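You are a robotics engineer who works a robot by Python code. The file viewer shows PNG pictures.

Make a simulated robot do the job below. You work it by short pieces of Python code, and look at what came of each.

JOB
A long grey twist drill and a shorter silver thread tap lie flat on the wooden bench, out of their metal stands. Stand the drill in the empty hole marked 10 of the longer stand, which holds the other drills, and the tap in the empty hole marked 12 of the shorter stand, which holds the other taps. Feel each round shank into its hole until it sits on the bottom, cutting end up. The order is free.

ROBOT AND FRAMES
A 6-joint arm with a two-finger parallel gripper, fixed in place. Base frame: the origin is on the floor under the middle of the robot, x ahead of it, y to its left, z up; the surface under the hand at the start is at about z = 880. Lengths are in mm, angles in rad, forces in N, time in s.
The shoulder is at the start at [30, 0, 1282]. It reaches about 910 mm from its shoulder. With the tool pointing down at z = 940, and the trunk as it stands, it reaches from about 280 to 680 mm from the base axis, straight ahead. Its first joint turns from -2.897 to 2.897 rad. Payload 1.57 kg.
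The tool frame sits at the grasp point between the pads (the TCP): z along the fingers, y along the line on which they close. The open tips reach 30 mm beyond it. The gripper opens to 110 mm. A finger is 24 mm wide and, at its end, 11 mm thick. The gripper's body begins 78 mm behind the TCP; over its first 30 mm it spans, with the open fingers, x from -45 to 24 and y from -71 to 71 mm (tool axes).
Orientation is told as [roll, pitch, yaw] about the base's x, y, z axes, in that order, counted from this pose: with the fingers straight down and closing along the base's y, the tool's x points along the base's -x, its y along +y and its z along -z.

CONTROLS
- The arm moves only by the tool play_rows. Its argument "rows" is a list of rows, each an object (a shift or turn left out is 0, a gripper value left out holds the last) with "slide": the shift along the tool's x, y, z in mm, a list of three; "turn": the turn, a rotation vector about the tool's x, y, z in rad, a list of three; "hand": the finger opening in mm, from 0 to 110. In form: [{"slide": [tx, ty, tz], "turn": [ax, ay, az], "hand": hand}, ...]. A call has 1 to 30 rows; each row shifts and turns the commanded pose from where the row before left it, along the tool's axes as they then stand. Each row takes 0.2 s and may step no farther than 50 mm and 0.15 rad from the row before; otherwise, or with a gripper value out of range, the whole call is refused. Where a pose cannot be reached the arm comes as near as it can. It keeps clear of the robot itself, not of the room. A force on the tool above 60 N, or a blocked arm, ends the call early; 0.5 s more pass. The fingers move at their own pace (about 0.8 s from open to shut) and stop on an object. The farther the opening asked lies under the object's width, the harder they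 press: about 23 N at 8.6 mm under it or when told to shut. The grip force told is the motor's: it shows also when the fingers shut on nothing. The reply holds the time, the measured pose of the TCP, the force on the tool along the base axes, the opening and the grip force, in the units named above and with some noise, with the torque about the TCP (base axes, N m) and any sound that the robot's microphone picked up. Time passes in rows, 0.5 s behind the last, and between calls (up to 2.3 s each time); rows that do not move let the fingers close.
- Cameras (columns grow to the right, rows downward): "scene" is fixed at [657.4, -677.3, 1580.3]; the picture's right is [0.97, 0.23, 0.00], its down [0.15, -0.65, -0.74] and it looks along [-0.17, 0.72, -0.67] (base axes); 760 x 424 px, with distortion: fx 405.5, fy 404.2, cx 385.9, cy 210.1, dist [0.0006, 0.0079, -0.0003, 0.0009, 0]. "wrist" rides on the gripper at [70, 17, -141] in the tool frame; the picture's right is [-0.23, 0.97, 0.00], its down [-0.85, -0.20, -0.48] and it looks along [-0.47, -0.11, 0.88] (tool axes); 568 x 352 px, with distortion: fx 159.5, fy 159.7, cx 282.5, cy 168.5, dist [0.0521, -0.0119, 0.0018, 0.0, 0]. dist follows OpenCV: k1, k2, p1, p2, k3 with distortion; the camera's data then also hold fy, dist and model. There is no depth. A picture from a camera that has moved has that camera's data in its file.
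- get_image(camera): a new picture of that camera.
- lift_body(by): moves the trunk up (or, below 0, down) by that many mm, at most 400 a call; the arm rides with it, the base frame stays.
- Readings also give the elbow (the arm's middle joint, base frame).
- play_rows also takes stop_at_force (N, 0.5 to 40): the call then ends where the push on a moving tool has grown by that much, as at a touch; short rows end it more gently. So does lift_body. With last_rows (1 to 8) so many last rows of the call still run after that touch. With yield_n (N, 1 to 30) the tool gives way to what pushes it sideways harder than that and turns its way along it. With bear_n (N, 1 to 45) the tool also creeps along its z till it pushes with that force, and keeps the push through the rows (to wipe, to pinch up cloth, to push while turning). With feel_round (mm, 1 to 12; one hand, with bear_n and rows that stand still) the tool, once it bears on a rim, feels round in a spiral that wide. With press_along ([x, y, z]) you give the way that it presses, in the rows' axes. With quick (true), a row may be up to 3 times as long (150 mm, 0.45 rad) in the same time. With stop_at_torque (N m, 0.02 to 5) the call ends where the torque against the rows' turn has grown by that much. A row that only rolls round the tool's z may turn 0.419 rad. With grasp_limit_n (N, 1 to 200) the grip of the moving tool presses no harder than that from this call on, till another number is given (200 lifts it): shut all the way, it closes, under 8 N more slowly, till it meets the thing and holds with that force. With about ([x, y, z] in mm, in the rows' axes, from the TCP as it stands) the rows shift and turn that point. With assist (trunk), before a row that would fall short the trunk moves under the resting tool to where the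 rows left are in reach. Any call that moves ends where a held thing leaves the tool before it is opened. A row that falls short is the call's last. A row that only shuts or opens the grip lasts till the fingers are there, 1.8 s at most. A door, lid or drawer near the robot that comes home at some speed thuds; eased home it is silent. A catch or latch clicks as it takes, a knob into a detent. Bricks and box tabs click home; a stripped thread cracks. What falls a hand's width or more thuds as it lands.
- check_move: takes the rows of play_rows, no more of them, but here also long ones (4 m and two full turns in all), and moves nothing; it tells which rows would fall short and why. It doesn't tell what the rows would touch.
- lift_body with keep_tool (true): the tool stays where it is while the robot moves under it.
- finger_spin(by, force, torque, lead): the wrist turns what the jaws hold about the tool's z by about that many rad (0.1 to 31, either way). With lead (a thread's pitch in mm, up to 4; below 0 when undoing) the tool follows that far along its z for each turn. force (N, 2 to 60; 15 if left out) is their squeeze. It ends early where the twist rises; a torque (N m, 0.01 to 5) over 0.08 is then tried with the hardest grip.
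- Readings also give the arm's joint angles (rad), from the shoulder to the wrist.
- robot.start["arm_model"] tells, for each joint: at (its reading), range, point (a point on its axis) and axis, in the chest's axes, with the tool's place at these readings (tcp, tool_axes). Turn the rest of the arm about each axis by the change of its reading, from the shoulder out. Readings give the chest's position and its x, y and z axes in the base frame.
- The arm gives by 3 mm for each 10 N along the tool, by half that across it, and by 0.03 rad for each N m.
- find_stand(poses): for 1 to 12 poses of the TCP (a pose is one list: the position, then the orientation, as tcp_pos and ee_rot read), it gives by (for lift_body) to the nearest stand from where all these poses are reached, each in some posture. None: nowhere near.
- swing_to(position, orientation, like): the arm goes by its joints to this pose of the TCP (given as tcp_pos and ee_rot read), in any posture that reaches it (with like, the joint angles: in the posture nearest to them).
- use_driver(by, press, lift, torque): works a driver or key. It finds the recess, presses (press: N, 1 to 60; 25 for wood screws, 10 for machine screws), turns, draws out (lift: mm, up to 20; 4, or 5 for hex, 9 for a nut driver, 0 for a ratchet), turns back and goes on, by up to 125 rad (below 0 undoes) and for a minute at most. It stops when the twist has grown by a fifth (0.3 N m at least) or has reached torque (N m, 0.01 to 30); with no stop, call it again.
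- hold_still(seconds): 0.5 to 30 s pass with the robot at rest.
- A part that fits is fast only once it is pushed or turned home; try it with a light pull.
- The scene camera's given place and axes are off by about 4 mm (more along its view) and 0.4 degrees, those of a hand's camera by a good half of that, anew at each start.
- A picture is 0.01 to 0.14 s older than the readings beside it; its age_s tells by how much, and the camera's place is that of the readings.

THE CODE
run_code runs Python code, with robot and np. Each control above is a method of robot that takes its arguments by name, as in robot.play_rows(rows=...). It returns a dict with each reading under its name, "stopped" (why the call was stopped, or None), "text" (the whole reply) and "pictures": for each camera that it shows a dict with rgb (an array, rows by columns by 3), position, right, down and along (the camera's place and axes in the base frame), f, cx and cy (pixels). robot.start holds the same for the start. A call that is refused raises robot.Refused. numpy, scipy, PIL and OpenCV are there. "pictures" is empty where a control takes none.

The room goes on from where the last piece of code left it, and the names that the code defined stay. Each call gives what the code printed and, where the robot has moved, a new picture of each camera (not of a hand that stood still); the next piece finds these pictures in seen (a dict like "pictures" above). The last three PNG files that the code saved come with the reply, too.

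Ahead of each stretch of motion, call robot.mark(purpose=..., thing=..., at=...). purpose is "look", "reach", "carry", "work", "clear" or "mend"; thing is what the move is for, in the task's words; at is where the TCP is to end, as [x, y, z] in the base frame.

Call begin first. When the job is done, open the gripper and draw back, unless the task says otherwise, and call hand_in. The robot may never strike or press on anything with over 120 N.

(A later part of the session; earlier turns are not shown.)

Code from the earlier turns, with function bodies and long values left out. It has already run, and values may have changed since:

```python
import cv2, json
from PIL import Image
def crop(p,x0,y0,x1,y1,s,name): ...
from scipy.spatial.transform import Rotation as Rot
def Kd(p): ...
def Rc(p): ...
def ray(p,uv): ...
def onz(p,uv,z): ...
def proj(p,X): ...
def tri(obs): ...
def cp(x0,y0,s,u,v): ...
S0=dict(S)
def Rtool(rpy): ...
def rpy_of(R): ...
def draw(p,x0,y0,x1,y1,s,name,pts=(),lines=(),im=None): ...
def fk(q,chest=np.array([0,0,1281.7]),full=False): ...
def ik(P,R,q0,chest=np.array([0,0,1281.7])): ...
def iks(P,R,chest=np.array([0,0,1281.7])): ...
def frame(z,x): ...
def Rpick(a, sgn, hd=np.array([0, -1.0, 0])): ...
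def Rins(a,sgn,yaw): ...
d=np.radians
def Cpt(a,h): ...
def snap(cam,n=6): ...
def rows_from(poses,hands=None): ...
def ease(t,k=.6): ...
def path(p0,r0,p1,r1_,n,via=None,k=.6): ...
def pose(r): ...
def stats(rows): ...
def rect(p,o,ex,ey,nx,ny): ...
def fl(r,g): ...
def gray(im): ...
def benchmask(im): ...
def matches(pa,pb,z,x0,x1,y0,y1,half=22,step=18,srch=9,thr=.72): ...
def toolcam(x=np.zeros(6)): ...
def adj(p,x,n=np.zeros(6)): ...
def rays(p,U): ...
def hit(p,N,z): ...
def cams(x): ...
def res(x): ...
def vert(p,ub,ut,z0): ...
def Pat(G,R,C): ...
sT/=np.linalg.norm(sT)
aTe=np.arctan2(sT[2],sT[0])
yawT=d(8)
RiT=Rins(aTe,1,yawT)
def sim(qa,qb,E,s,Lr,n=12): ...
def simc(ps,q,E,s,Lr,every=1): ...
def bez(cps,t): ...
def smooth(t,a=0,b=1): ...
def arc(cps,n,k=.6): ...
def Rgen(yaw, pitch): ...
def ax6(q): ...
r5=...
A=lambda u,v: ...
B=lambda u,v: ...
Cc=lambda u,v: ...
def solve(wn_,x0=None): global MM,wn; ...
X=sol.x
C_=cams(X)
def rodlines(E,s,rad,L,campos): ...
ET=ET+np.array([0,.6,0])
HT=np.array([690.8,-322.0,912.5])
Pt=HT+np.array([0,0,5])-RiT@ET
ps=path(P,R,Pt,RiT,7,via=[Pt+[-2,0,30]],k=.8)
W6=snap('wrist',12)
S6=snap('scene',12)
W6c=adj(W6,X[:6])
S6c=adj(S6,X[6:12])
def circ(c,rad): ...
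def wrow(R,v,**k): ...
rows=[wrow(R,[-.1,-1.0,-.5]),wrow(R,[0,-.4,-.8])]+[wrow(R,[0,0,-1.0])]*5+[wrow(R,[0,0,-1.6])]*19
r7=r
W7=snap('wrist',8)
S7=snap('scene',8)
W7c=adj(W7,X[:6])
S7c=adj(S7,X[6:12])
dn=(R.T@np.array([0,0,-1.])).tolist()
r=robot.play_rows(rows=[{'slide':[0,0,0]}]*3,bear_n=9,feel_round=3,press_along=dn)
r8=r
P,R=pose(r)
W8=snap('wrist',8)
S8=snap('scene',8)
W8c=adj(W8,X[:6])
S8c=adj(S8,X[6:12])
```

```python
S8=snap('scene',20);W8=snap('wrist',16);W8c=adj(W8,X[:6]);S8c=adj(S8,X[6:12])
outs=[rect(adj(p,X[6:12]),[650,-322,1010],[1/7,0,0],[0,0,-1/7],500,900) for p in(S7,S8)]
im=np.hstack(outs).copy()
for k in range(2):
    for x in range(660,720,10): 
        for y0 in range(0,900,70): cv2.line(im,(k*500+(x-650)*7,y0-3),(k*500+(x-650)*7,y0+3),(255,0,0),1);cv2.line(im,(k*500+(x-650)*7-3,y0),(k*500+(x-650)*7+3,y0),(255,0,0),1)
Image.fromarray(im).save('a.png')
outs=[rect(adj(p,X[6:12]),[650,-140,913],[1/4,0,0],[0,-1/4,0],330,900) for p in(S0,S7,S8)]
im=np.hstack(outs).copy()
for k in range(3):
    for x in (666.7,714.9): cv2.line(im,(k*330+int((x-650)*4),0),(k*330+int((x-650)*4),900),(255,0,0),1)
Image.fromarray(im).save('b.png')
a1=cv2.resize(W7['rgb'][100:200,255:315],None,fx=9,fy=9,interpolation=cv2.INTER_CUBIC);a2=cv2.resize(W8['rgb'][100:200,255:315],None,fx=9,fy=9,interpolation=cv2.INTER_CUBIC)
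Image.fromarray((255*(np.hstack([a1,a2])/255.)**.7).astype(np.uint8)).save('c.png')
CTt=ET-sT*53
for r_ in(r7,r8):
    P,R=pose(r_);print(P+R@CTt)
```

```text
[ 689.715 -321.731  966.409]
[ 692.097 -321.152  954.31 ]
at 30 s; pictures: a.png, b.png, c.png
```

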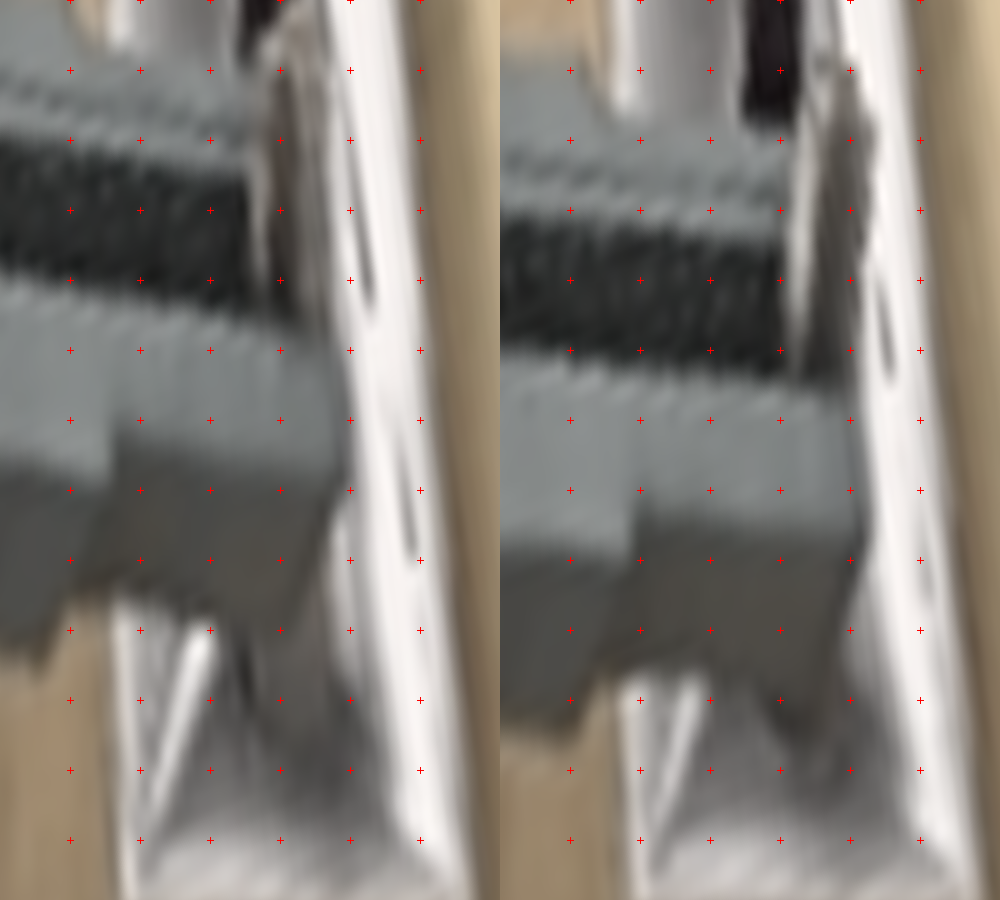

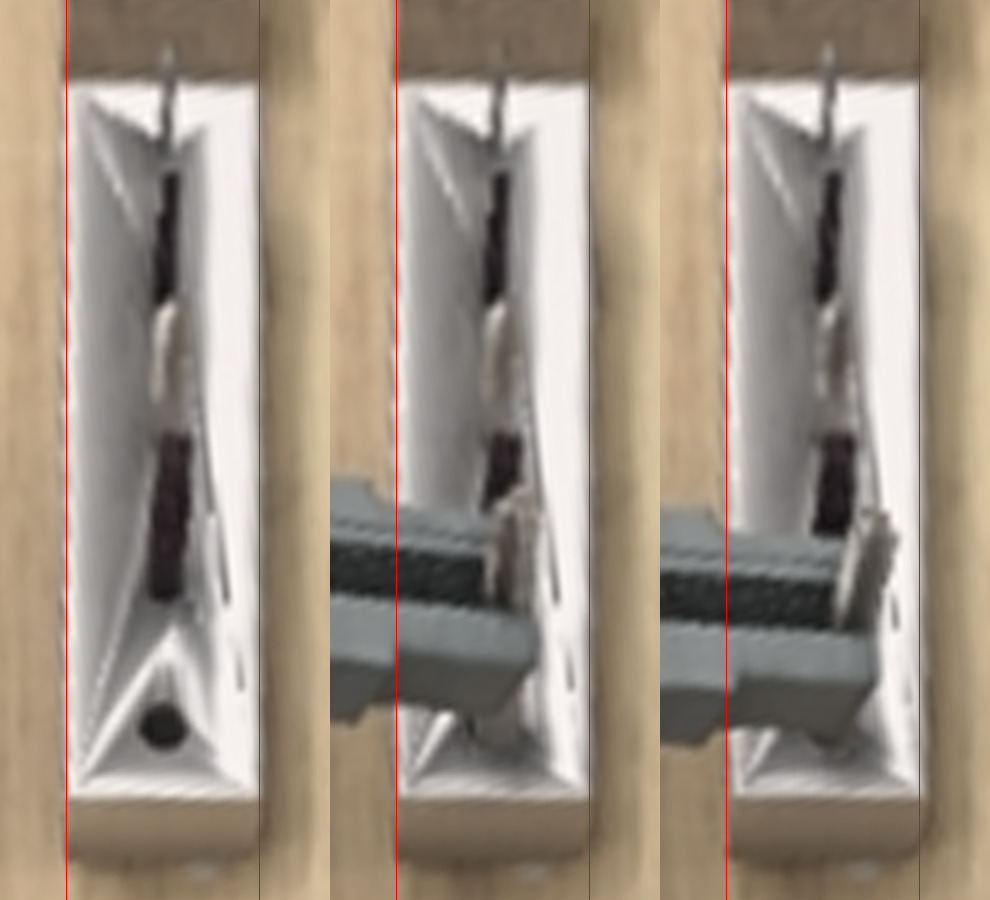

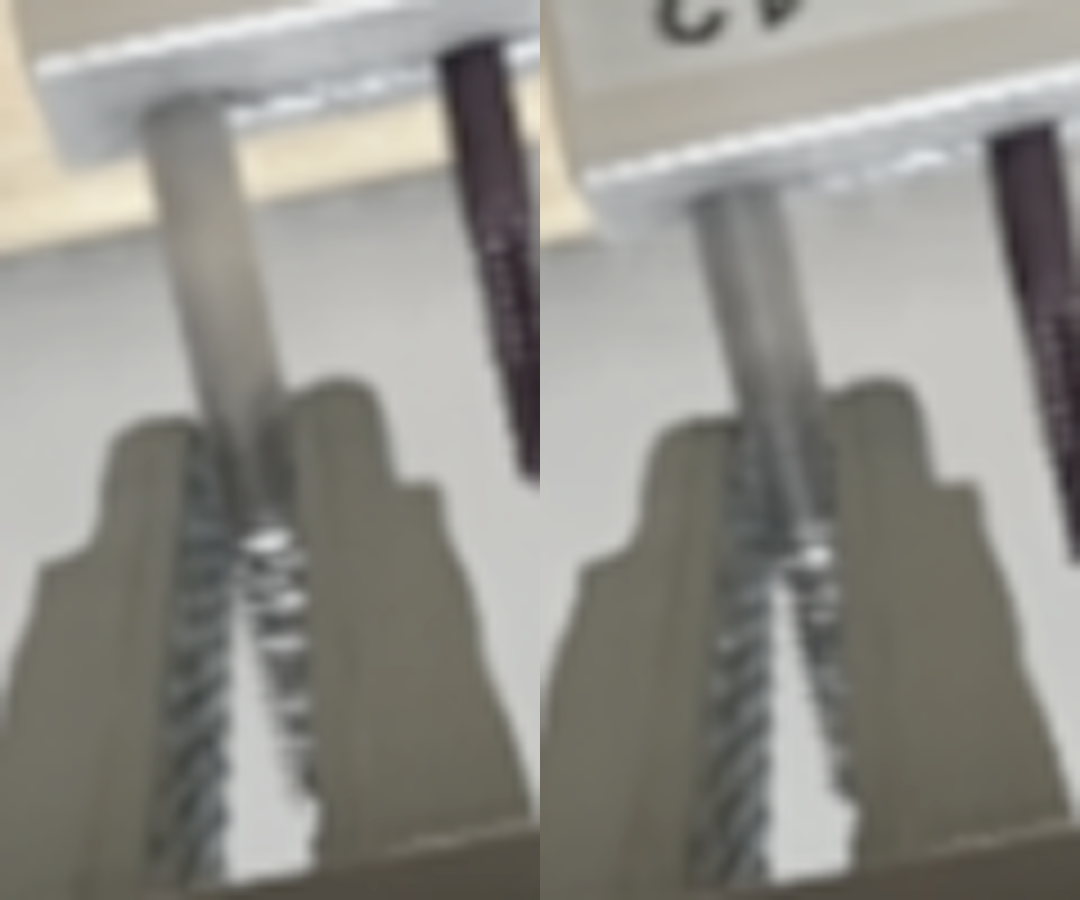

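```python
P,R=pose(r8)
G=np.array([695.2,-321.2,954.]);Gtool=R.T@(G-P);print(Gtool)
G2=np.array([691.7,-321.6,953.])
Pt=G2-RiT@Gtool
robot.mark(purpose='mend',thing='thread tap cocked in hole 12',at=Pt.tolist())
ps=path(P,R,Pt,RiT,5)
rows=[{'slide':[0,0,0]}]*2+rows_from(ps)
r=robot.play_rows(rows=rows,grasp_limit_n=4);print(r['text']);r9=r
P,R=pose(r);print('G',P+R@Gtool,'axis',R@sT)
S9=snap('scene',16);W9=snap('wrist',12)
def side(ps_,y,name,z0=1010,n=900,x0=650):
    outs=[rect(adj(p,X[6:12]),[x0,y,z0],[1/7,0,0],[0,0,-1/7],500,n) for p in ps_]
    im=np.hstack(outs).copy()
    for k in range(len(ps_)):
        for x in range(10,70,10): 
            for y0 in range(0,n,70): cv2.line(im,(k*500+x*7,y0-3),(k*500+x*7,y0+3),(255,0,0),1);cv2.line(im,(k*500+x*7-3,y0),(k*500+x*7+3,y0),(255,0,0),1)
    Image.fromarray(im).save(name)
def wcmp(ps_,name,box=(100,200,255,315),s=9):
    Image.fromarray((255*(np.hstack([cv2.resize(p['rgb'][box[0]:box[1],box[2]:box[3]],None,fx=s,fy=s,interpolation=cv2.INTER_CUBIC) for p in ps_])/255.)**.7).astype(np.uint8)).save(name)
side([S8,S9],-322,'a.png');wcmp([W8,W9],'b.png')
```

```text
[-4.833 -0.019 29.697]
clock: 32.1
tcp_pos: [665.2, -325.3, 961.4]
ee_rot: [-0.003, -1.172, 0.148]
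force: [-0.1, -0.2, -1.5]
torque: [-0.01, 0.05, 0.0]
finger_gap: 11.0
grasp_force: 5.3
joint angles: [0.714, 1.101, 0.0, 1.377, 1.644, 0.962, -2.714]
elbow: [273.1, -209.8, 1284.3]
joints allow a turn about the tool's z of: [5.585, -0.175]
trunk travel left (down, up): [-153.0, 437.0]
chest position: [-0.2, 0.2, 1158.9]
chest axes: [[1.0, 0.0, -0.0001], [0.0, 1.0, 0.0001], [0.0001, -0.0001, 1.0]]
G [ 694.14  -321.095  954.322] axis [ 0.    -0.001 -1.   ]
at 32 s; pictures: scene, wrist, a.png, b.png
```

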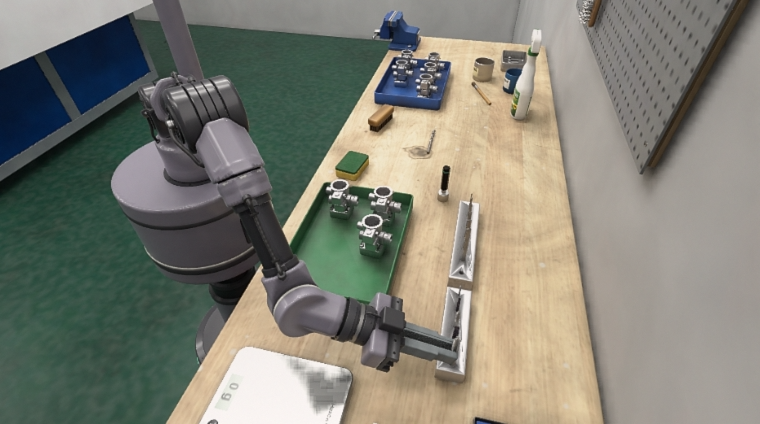

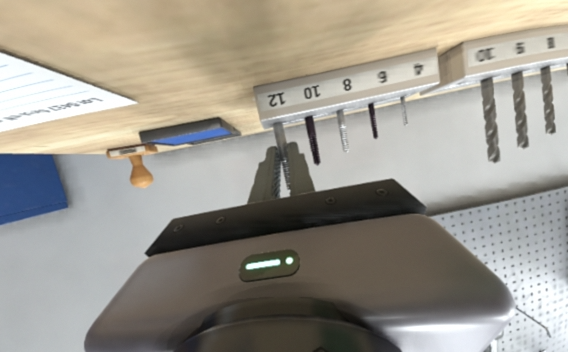

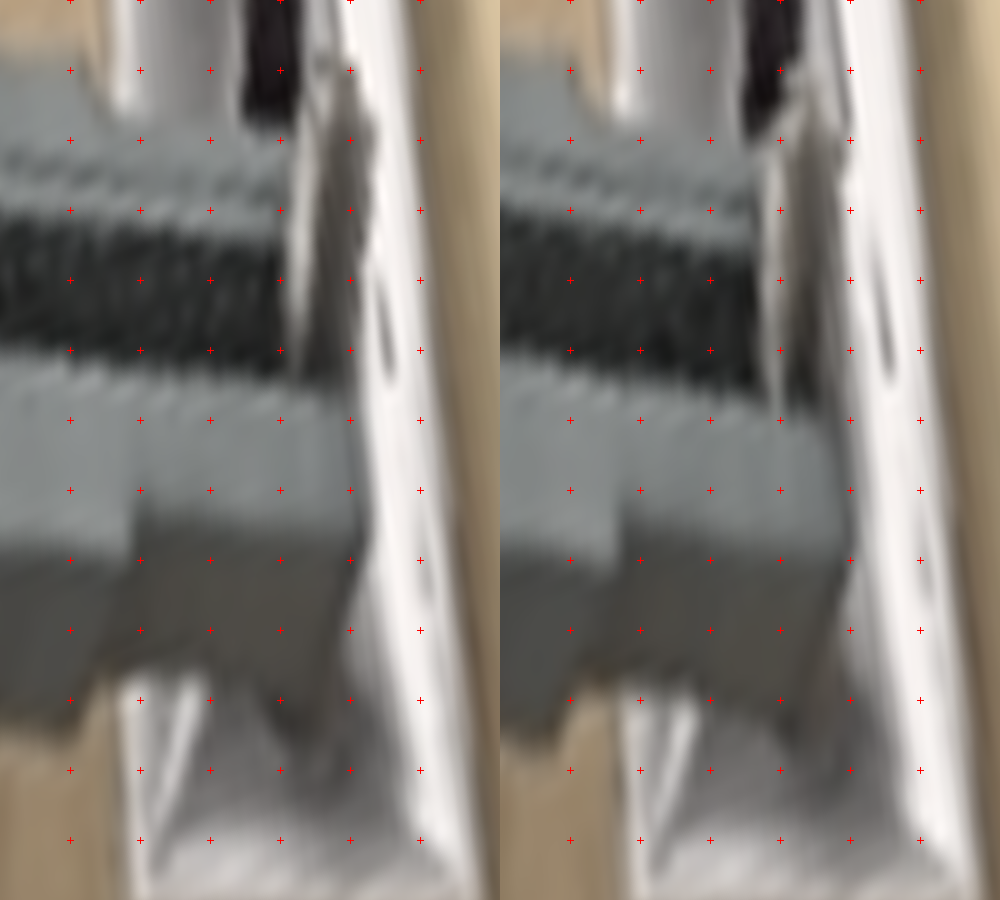

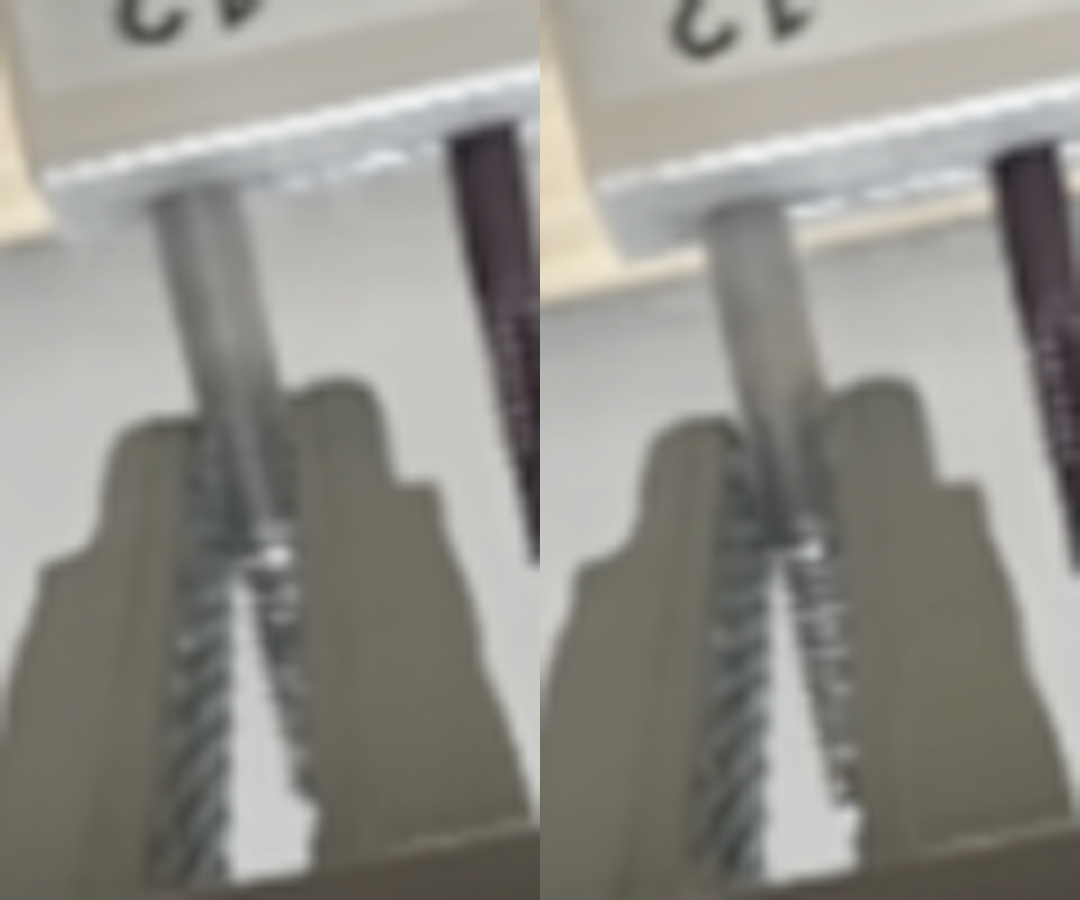

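```python
P,R=pose(r9);print('finger corner',P+R@np.array([12,0,30.]))
robot.mark(purpose='work',thing='thread tap into hole 12',at=(P+np.array([-.5,0,-19])).tolist())
rows=[wrow(R,[-.15,-.05,-1.5])]*4+[wrow(R,[0,0,-1.5])]*11
r=robot.play_rows(rows=rows,stop_at_force=3);print(r['text']);r10=r
P,R=pose(r);print('G',P+R@Gtool,'axis',R@sT,'finger corner',P+R@np.array([12,0,30.]))
S10=snap('scene',16);W10=snap('wrist',12)
side([S9,S10],-322,'a.png');wcmp([W9,W10],'b.png')
```

```text
finger corner [ 687.948 -321.999  938.692]
clock: 35.4
tcp_pos: [665.3, -325.6, 943.8]
ee_rot: [-0.005, -1.172, 0.148]
force: [0.1, 0.2, 0.2]
torque: [-0.03, -0.04, -0.03]
finger_gap: 11.0
grasp_force: 4.8
joint angles: [0.714, 1.138, 0.0, 1.363, 1.662, 0.972, -2.745]
elbow: [275.1, -213.7, 1271.7]
joints allow a turn about the tool's z of: [5.76, -0.175]
trunk travel left (down, up): [-153.0, 437.0]
chest position: [-0.3, 0.3, 1158.9]
chest axes: [[1.0, 0.0, 0.0], [0.0, 1.0, 0.0], [0.0, 0.0, 1.0]]
stopped in row 14: the force on the tool changed by as much as was asked; the commanded pose now lies on the row's line, as far along as the tool got
G [ 694.248 -321.454  936.723] axis [ 0.    -0.002 -1.   ] finger corner [ 688.057 -322.359  921.093]
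at 35 s; pictures: scene, wrist, a.png, b.png
```

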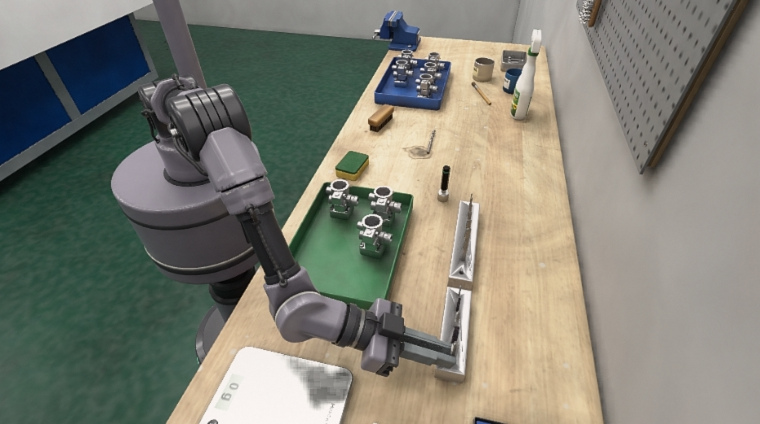

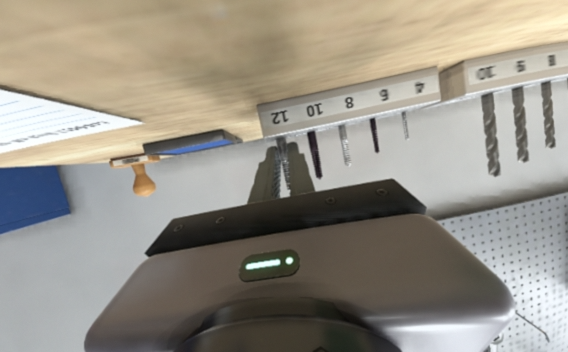

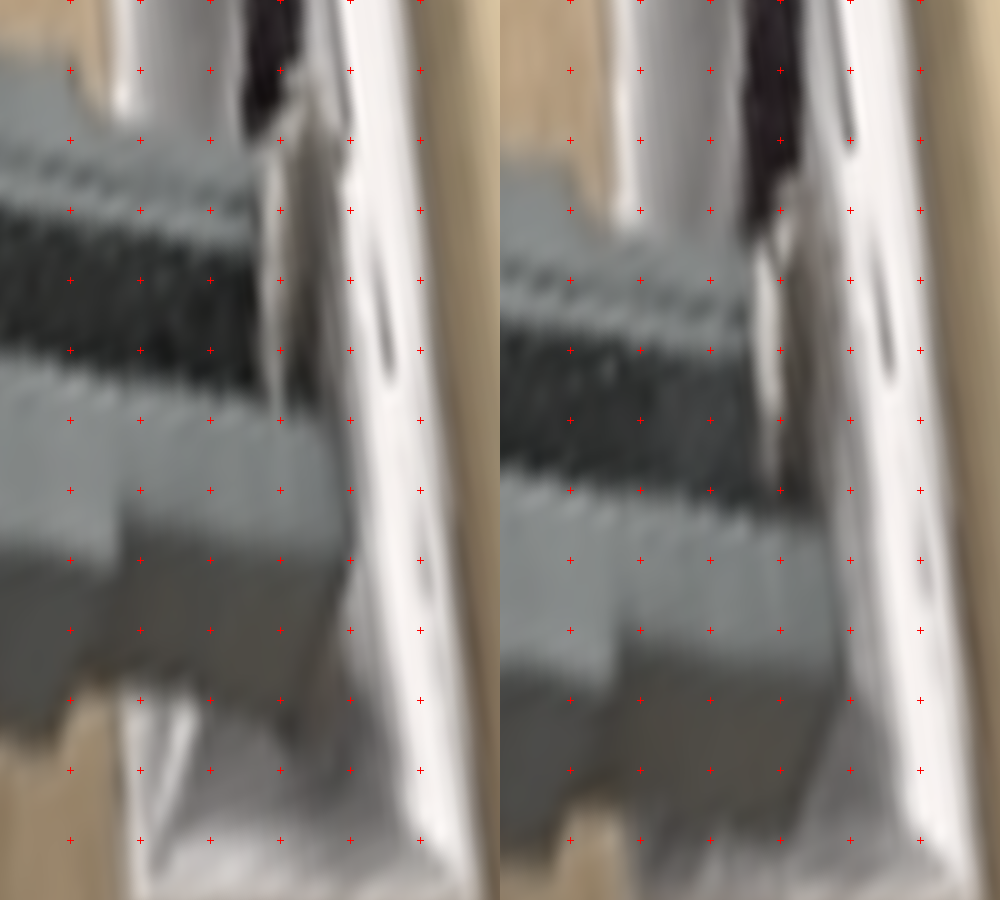

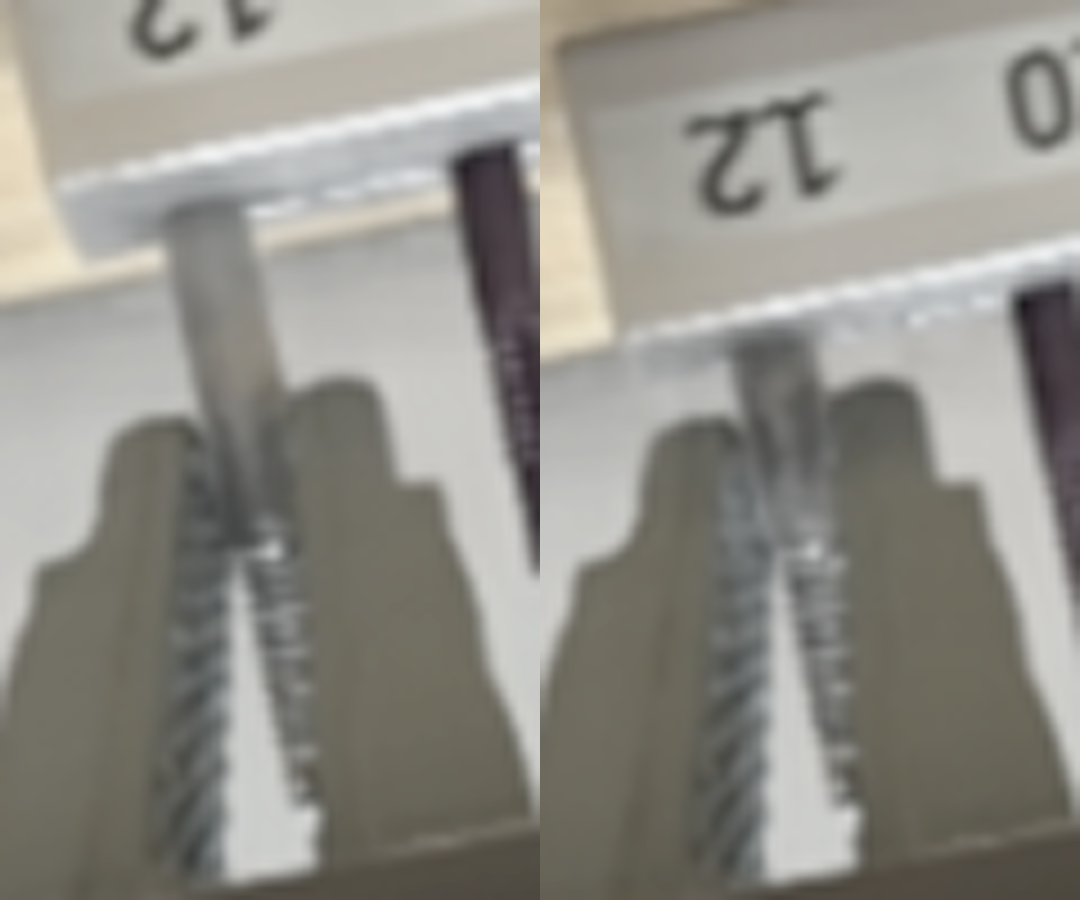

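```python
W10c=adj(W10,X[:6])
def front(p,x,y0,z0,ny,nz,s,name):
    im=rect(p,[x,y0,z0],[0,-1/s,0],[0,0,-1/s],int(ny*s),int(nz*s)).copy()
    for z in range(int(z0),int(z0-nz),-10):
        cv2.line(im,(0,int((z0-z)*s)),(12,int((z0-z)*s)),(255,0,0),1);cv2.putText(im,str(z),(14,int((z0-z)*s)+4),0,.4,(255,0,0))
        for y in range(int(y0),int(y0-ny),-10): cv2.circle(im,(int((y0-y)*s),int((z0-z)*s)),1,(255,0,0),-1)
    for y in range(int(y0),int(y0-ny),-20): cv2.putText(im,str(y),(int((y0-y)*s)-15,12),0,.4,(255,0,0))
    Image.fromarray(im).save(name)
front(W10c,691.5,-160,1000,200,130,6,'a.png')
front(W6c,690.5,20,1030,180,160,5.5,'b.png')
```

```text
at 35 s; pictures: a.png, b.png
```

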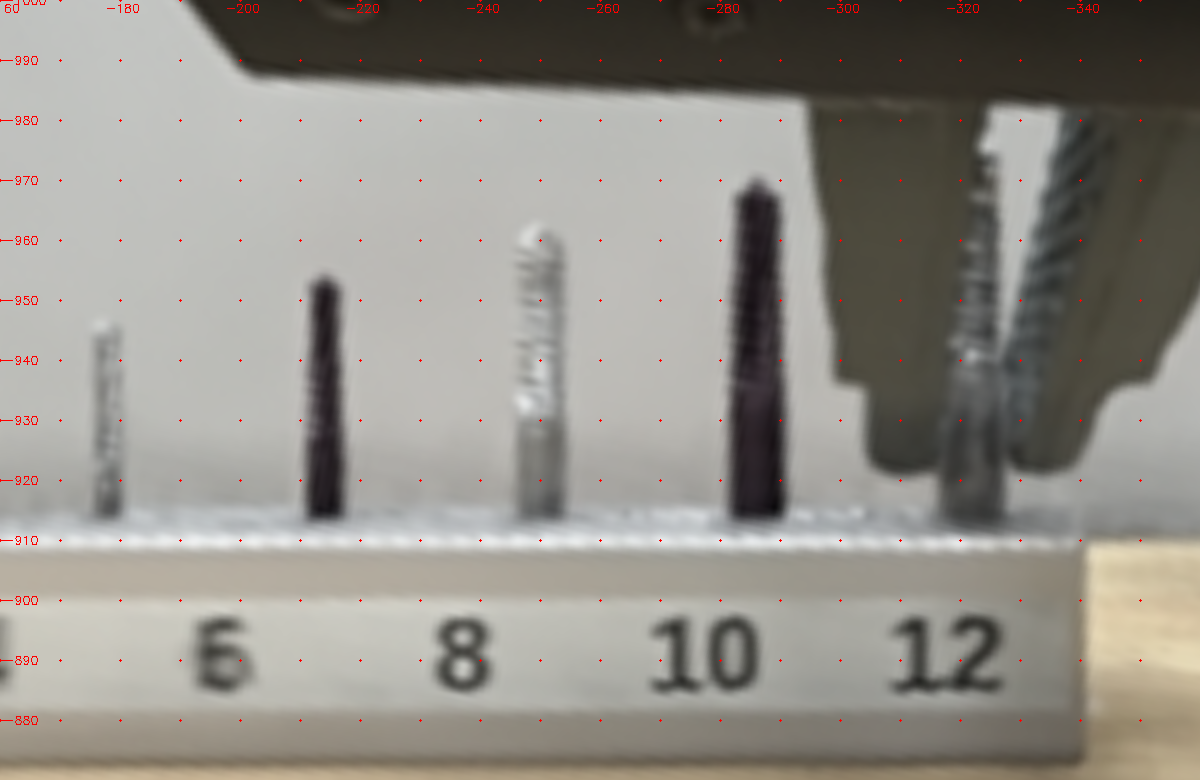

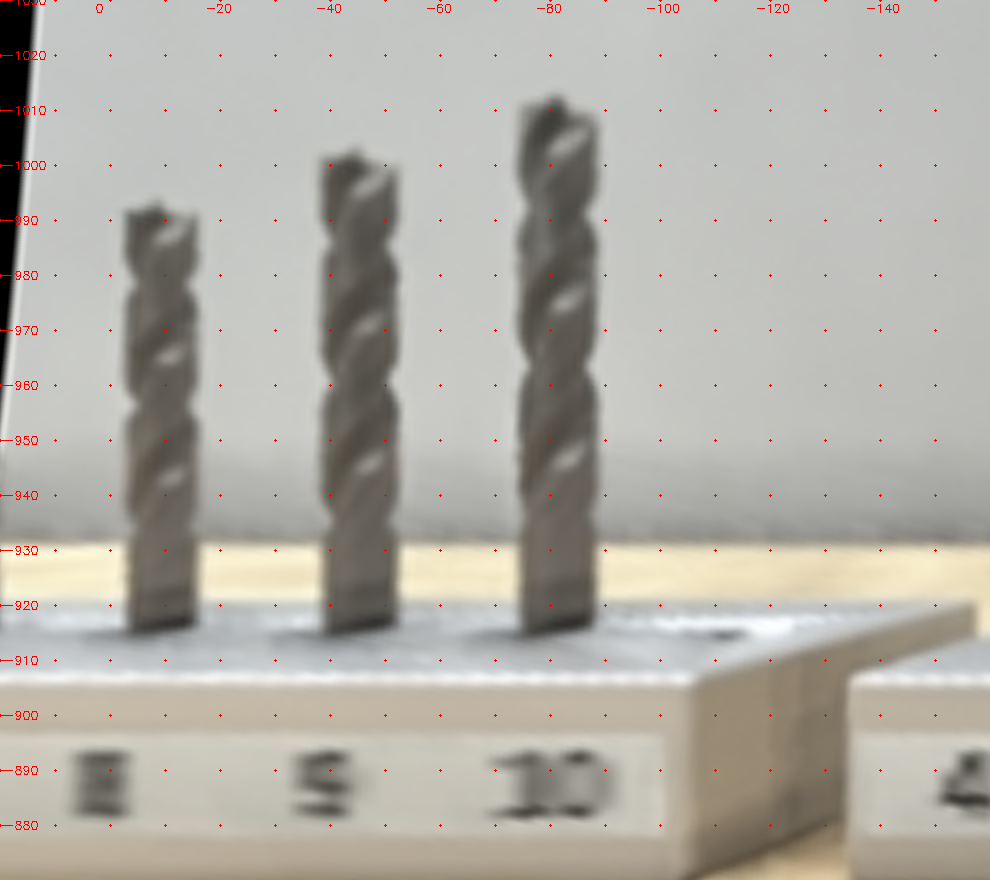

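```python
outs=[rect(C_[n],[528,500,884.7],[1/6,0,0],[0,-1/6,0],270,1000) for n in('W0','W2','S')]
im=np.hstack(outs).copy()
for k in range(3):
    for x in(538,548,558):
        for y in range(340,500,10): cv2.circle(im,(k*270+(x-528)*6,(500-y)*6),1,(255,0,0),-1)
for y in range(340,500,20): cv2.putText(im,str(y),(0,(500-y)*6+4),0,.4,(255,0,0))
Image.fromarray(im).save('a.png')
np.set_printoptions(precision=2,suppress=True)
P,R=pose(r10);q10=np.array(r10['joint angles'])
hd=np.array([np.cos(yawT),np.sin(yawT),0])
Pb=P-hd*22+[0,0,6]
Rd0=Rgen(d(90),0)
Pd=np.array([549.5,400,880+30+38])
n=26
pp=arc([Pb,Pb-hd*70+[0,0,110],[520,-40,1170],[530,380,1090],Pd],n,k=.4)
ps=[(P,R),(P-hd*7+[0,0,1],R)]+[(pp[i],Rgen(yawT+(d(90)-yawT)*smooth(i/n,.05,.95),(d(90)-aTe)*(1-smooth(i/n,0.02,.9)))) for i in range(n+1)]
print(stats(rows_from(ps)));qs=simc(ps,q10,np.array([0,0,30.]),sT,0)
```

```text
(np.float64(39.395594529716384), np.float64(0.10746116520287494))
0 [ 0.71  1.14  1.35  1.66  0.97 -2.74] 0.000 tcp [ 665. -326.  944.] shank [ 693. -322.  932.] tip [ 693. -322.  932.] cam [ 480. -335.  918.]
1 [ 0.72  1.13  1.38  1.66  0.98 -2.76] 0.000 tcp [ 658. -327.  945.] shank [ 686. -323.  933.] tip [ 686. -323.  933.] cam [ 474. -336.  919.]
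2 [ 0.74  1.09  1.44  1.65  1.   -2.79] 0.000 tcp [ 644. -329.  950.] shank [ 671. -325.  938.] tip [ 671. -325.  938.] cam [ 459. -337.  924.]
3 [ 0.75  1.03  1.5   1.64  1.   -2.78] 0.000 tcp [ 632. -327.  968.] shank [ 660. -323.  956.] tip [ 660. -323.  956.] cam [ 447. -336.  944.]
4 [ 0.76  0.96  1.57  1.6   0.99 -2.75] 0.000 tcp [ 621. -319.  987.] shank [ 648. -315.  974.] tip [ 648. -315.  974.] cam [ 435. -331.  968.]
5 [ 0.76  0.88  1.64  1.54  0.97 -2.71] 0.000 tcp [ 609. -304. 1006.] shank [ 636. -299.  992.] tip [ 636. -299.  992.] cam [ 424. -322.  992.]
6 [ 0.74  0.8   1.7   1.47  0.95 -2.65] 0.000 tcp [ 599. -283. 1023.] shank [ 624. -278. 1008.] tip [ 624. -278. 1008.] cam [ 414. -309. 1017.]
7 [ 0.72  0.72  1.75  1.39  0.93 -2.58] 0.000 tcp [ 589. -258. 1038.] shank [ 614. -251. 1023.] tip [ 614. -251. 1023.] cam [ 406. -292. 1041.]
8 [ 0.68  0.65  1.8   1.3   0.9  -2.5 ] 0.000 tcp [ 581. -230. 1052.] shank [ 604. -222. 1035.] tip [ 604. -222. 1035.] cam [ 400. -274. 1064.]
9 [ 0.64  0.58  1.84  1.19  0.88 -2.4 ] 0.000 tcp [ 573. -198. 1064.] shank [ 595. -189. 1045.] tip [ 595. -189. 1045.] cam [ 396. -253. 1086.]
10 [ 0.58  0.52  1.86  1.08  0.86 -2.29] 0.000 tcp [ 566. -164. 1073.] shank [ 587. -154. 1054.] tip [ 587. -154. 1054.] cam [ 395. -231. 1107.]
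11 [ 0.51  0.47  1.88  0.95  0.85 -2.17] 0.000 tcp [ 560. -129. 1081.] shank [ 579. -118. 1060.] tip [ 579. -118. 1060.] cam [ 397. -206. 1127.]
12 [ 0.44  0.43  1.88  0.82  0.84 -2.04] 0.000 tcp [ 555.  -91. 1087.] shank [ 571.  -80. 1065.] tip [ 571.  -80. 1065.] cam [ 401. -179. 1145.]
13 [ 0.35  0.4   1.87  0.68  0.85 -1.92] 0.000 tcp [ 551.  -53. 1092.] shank [ 565.  -42. 1068.] tip [ 565.  -42. 1068.] cam [ 407. -150. 1161.]
14 [ 0.25  0.39  1.85  0.55  0.86 -1.79] 0.000 tcp [ 547.  -14. 1094.] shank [ 559.   -3. 1069.] tip [ 559.   -3. 1069.] cam [ 415. -119. 1176.]
15 [ 0.15  0.38  1.81  0.41  0.88 -1.67] 0.000 tcp [ 544.   25. 1095.] shank [ 553.   36. 1069.] tip [ 553.   36. 1069.] cam [ 425.  -86. 1188.]
16 [ 0.05  0.4   1.77  0.29  0.92 -1.57] 0.000 tcp [ 541.   64. 1094.] shank [ 549.   75. 1067.] tip [ 549.   75. 1067.] cam [ 436.  -50. 1198.]
17 [-0.06  0.43  1.71  0.17  0.97 -1.48] 0.000 tcp [ 539.  103. 1092.] shank [ 545.  113. 1064.] tip [ 545.  113. 1064.] cam [ 447.  -13. 1205.]
18 [-0.16  0.47  1.63  0.06  1.02 -1.41] 0.000 tcp [ 538.  142. 1087.] shank [ 542.  150. 1059.] tip [ 542.  150. 1059.] cam [ 459.   25. 1210.]
19 [-0.25  0.53  1.55 -0.04  1.08 -1.36] 0.000 tcp [ 537.  179. 1081.] shank [ 540.  186. 1052.] tip [ 540.  186. 1052.] cam [ 470.   64. 1212.]
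20 [-0.33  0.59  1.45 -0.13  1.15 -1.33] 0.000 tcp [ 536.  215. 1073.] shank [ 538.  221. 1044.] tip [ 538.  221. 1044.] cam [ 481.  102. 1211.]
21 [-0.41  0.66  1.35 -0.2   1.22 -1.31] 0.000 tcp [ 536.  250. 1064.] shank [ 538.  254. 1034.] tip [ 538.  254. 1034.] cam [ 490.  141. 1208.]
22 [-0.47  0.75  1.23 -0.27  1.3  -1.31] 0.000 tcp [ 537.  283. 1052.] shank [ 538.  285. 1022.] tip [ 538.  285. 1022.] cam [ 499.  177. 1202.]
23 [-0.53  0.83  1.11 -0.34  1.37 -1.31] 0.000 tcp [ 538.  313. 1039.] shank [ 538.  314. 1009.] tip [ 538.  314. 1009.] cam [ 507.  211. 1193.]
24 [-0.58  0.93  0.97 -0.39  1.45 -1.33] 0.000 tcp [ 540.  340. 1024.] shank [540. 341. 994.] tip [540. 341. 994.] cam [ 514.  242. 1181.]
25 [-0.61  1.03  0.84 -0.44  1.52 -1.35] 0.000 tcp [ 542.  363. 1007.] shank [542. 363. 977.] tip [542. 363. 977.] cam [ 520.  268. 1166.]
26 [-0.64  1.12  0.71 -0.46  1.57 -1.38] 0.000 tcp [544. 381. 988.] shank [544. 381. 958.] tip [544. 381. 958.] cam [ 526.  287. 1148.]
27 [-0.65  1.2   0.6  -0.47  1.6  -1.39] 0.000 tcp [547. 394. 968.] shank [547. 394. 938.] tip [547. 394. 938.] cam [ 530.  299. 1128.]
28 [-0.66  1.27  0.52 -0.48  1.61 -1.39] 0.000 tcp [550. 400. 948.] shank [550. 400. 918.] tip [550. 400. 918.] cam [ 532.  305. 1108.]
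max dq [0.1  0.1  0.   0.14 0.14 0.07 0.13]
at 35 s; pictures: a.png
```

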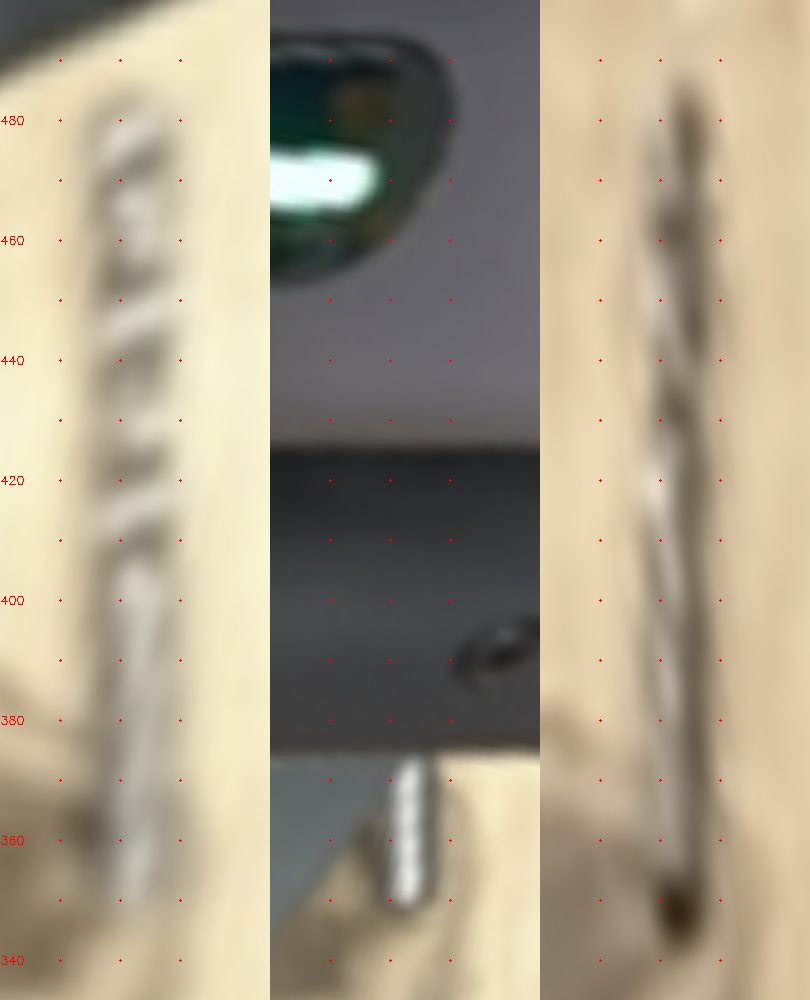

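```python
Pd=np.array([550.5,400,880+30+36])
pp=arc([Pb,Pb-hd*70+[0,0,110],[520,-40,1170],[530,380,1090],Pd],n,k=.4)
ps=[(P,R),(P-hd*7+[0,0,1],R)]+[(pp[i],Rgen(yawT+(d(90)-yawT)*smooth(i/n,.05,.95),(d(90)-aTe)*(1-smooth(i/n,0.02,.9)))) for i in range(n+1)]
rows=[{'hand':26}]+rows_from(ps)
c=robot.check_move(rows=rows);print(c['text'])
if 'every row' in c['text']:
    robot.mark(purpose='clear',thing='thread tap',at=ps[4][0].tolist())
    r=robot.play_rows(rows=rows[:5]);print(r['text']);r11=r
    W11=snap('wrist',10);front(adj(W11,X[:6]),691.5,-160,1000,200,130,6,'a.png')
```

```text
every row is in reach
clock: 37.3
tcp_pos: [620.0, -318.9, 988.3]
ee_rot: [0.0, -1.14, 0.15]
force: [0.1, 0.4, 0.5]
torque: [-0.01, 0.02, 0.01]
finger_gap: 26.3
grasp_force: 0.1
joint angles: [0.757, 0.953, 0.0, 1.581, 1.606, 0.988, -2.759]
elbow: [249.8, -205.0, 1326.5]
joints allow a turn about the tool's z of: [5.76, -0.175]
trunk travel left (down, up): [-153.0, 437.0]
chest position: [-0.0, 0.1, 1158.9]
chest axes: [[1.0, 0.0, -0.0003], [0.0, 1.0, 0.0002], [0.0003, -0.0002, 1.0]]
at 37 s; pictures: scene, wrist, a.png
```

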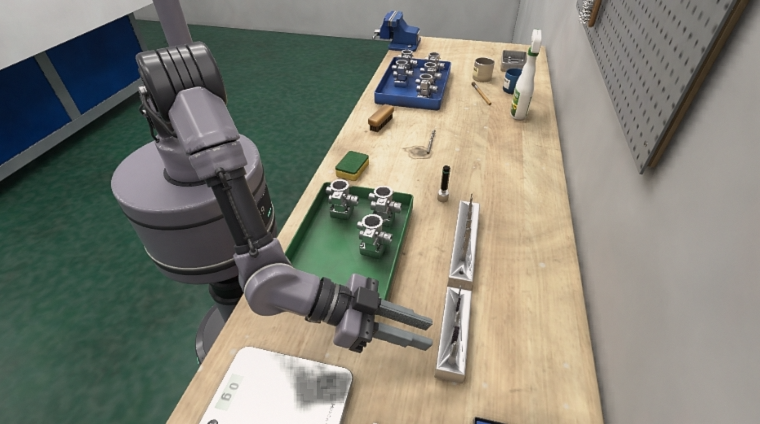

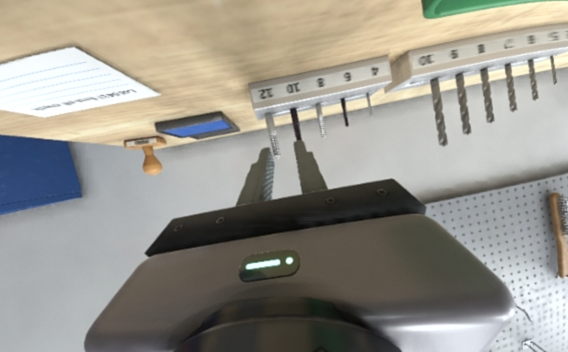

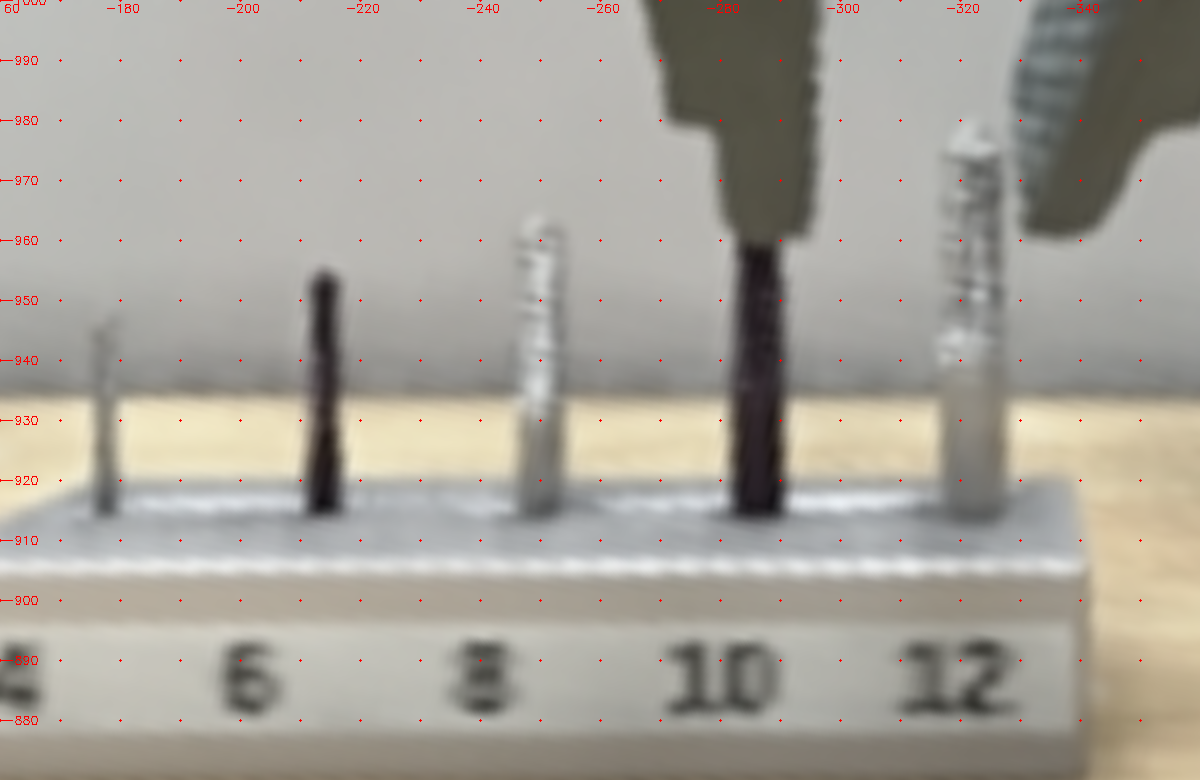

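```python
robot.mark(purpose='reach',thing='twist drill',at=[550.5,400,911])
r=robot.play_rows(rows=rows[5:],grasp_limit_n=200);print(r['text']);r12=r
P,R=pose(r);print(P-Pd,Rot.from_matrix(R@Rd0.T).as_rotvec())
W12=snap('wrist',10);S12=snap('scene',8);W12c=adj(W12,X[:6])
def top(ps_,x0,y1,z,name,ny=160,w=45,s=6):
    outs=[rect(p,[x0,y1,z],[1/s,0,0],[0,-1/s,0],w*s,ny*s) for p in ps_]
    im=np.hstack(outs).copy()
    for k in range(len(ps_)):
        for x in range(0,w,10):
            cv2.putText(im,str(x0+x),(k*w*s+x*s-12,12),0,.4,(255,0,0))
            for y in range(0,ny,10): cv2.circle(im,(k*w*s+x*s,y*s),1,(255,0,0),-1)
    for y in range(20,ny,20): cv2.putText(im,str(y1-y),(0,y*s+4),0,.4,(255,0,0))
    Image.fromarray(im).save(name)
top([W12c,adj(S12,X[6:12])],520,500,884.7,'a.png',w=60)
```

```text
clock: 42.6
tcp_pos: [551.6, 399.9, 947.2]
ee_rot: [0.004, -0.002, 1.567]
force: [0.3, -0.3, 0.3]
torque: [0.02, 0.02, 0.02]
finger_gap: 26.3
grasp_force: 0.0
joint angles: [-0.653, 1.292, 0.0, 0.483, -0.485, 1.635, -1.403]
elbow: [299.0, 209.2, 1218.9]
joints allow a turn about the tool's z of: [4.363, -1.571]
trunk travel left (down, up): [-153.0, 437.0]
chest position: [-0.3, 0.2, 1158.9]
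chest axes: [[1.0, 0.0, 0.0], [0.0, 1.0, 0.0001], [0.0, -0.0001, 1.0]]
[ 1.1 -0.1  1.2] [ 0.  0. -0.]
at 43 s; pictures: scene, wrist, a.png
```

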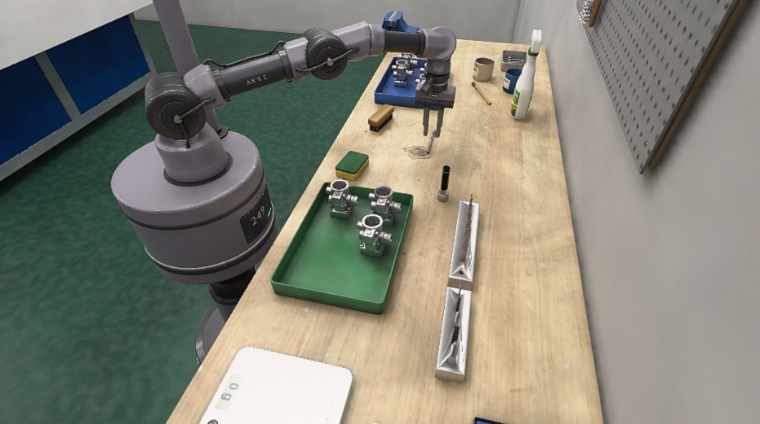

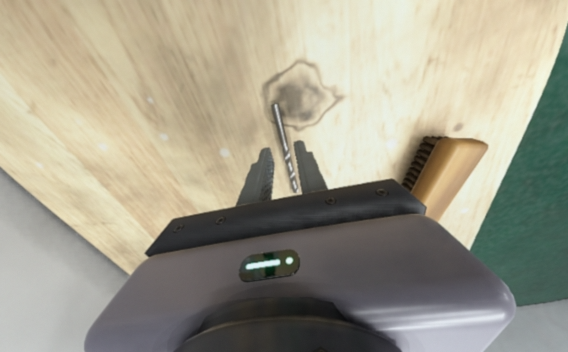

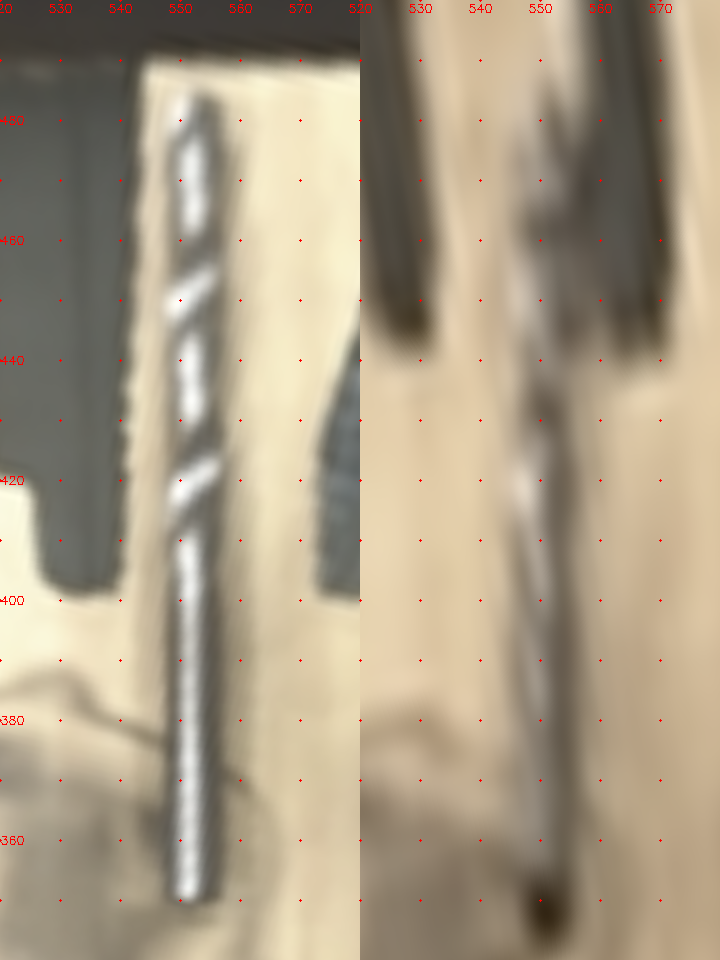

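```python
steps=[8,8,7,5,3.3,2,1.2,1,.8]
rows=[wrow(R,[0,0,-s],hand=22) for s in steps]
r=robot.play_rows(rows=rows,stop_at_force=3);print(r['text'])
r=robot.play_rows(rows=[{'hand':0}]);print(r['text']);r13=r
W13=snap('wrist',10);W13c=adj(W13,X[:6])
top([W13c],520,500,884.7,'a.png',w=60)
```

```text
clock: 44.9
tcp_pos: [552.0, 398.2, 911.3]
ee_rot: [0.004, -0.002, 1.567]
force: [0.1, -0.6, 0.2]
torque: [0.0, -0.02, -0.03]
finger_gap: 22.0
grasp_force: 0.0
joint angles: [-0.653, 1.335, 0.0, 0.503, -0.452, 1.552, -1.37]
elbow: [301.1, 210.4, 1204.9]
joints allow a turn about the tool's z of: [4.363, -1.571]
trunk travel left (down, up): [-153.0, 437.0]
chest position: [-0.2, 0.3, 1158.9]
chest axes: [[1.0, 0.0, -0.0001], [0.0, 1.0, 0.0], [0.0001, 0.0, 1.0]]
clock: 45.7
tcp_pos: [551.8, 398.7, 911.5]
ee_rot: [0.004, -0.002, 1.567]
force: [-0.2, -1.1, 0.4]
mean force: [-0.09, -0.25, -0.23]
torque: [0.0, 0.01, -0.01]
finger_gap: 8.5
grasp_force: 23.6
joint angles: [-0.653, 1.339, 0.0, 0.499, -0.452, 1.555, -1.372]
elbow: [301.0, 209.8, 1203.5]
joints allow a turn about the tool's z of: [4.363, -1.571]
trunk travel left (down, up): [-153.0, 437.0]
chest position: [-0.3, 0.3, 1158.9]
chest axes: [[1.0, 0.0, 0.0], [0.0, 1.0, 0.0], [0.0, 0.0, 1.0]]
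at 46 s; pictures: scene, wrist, a.png
```

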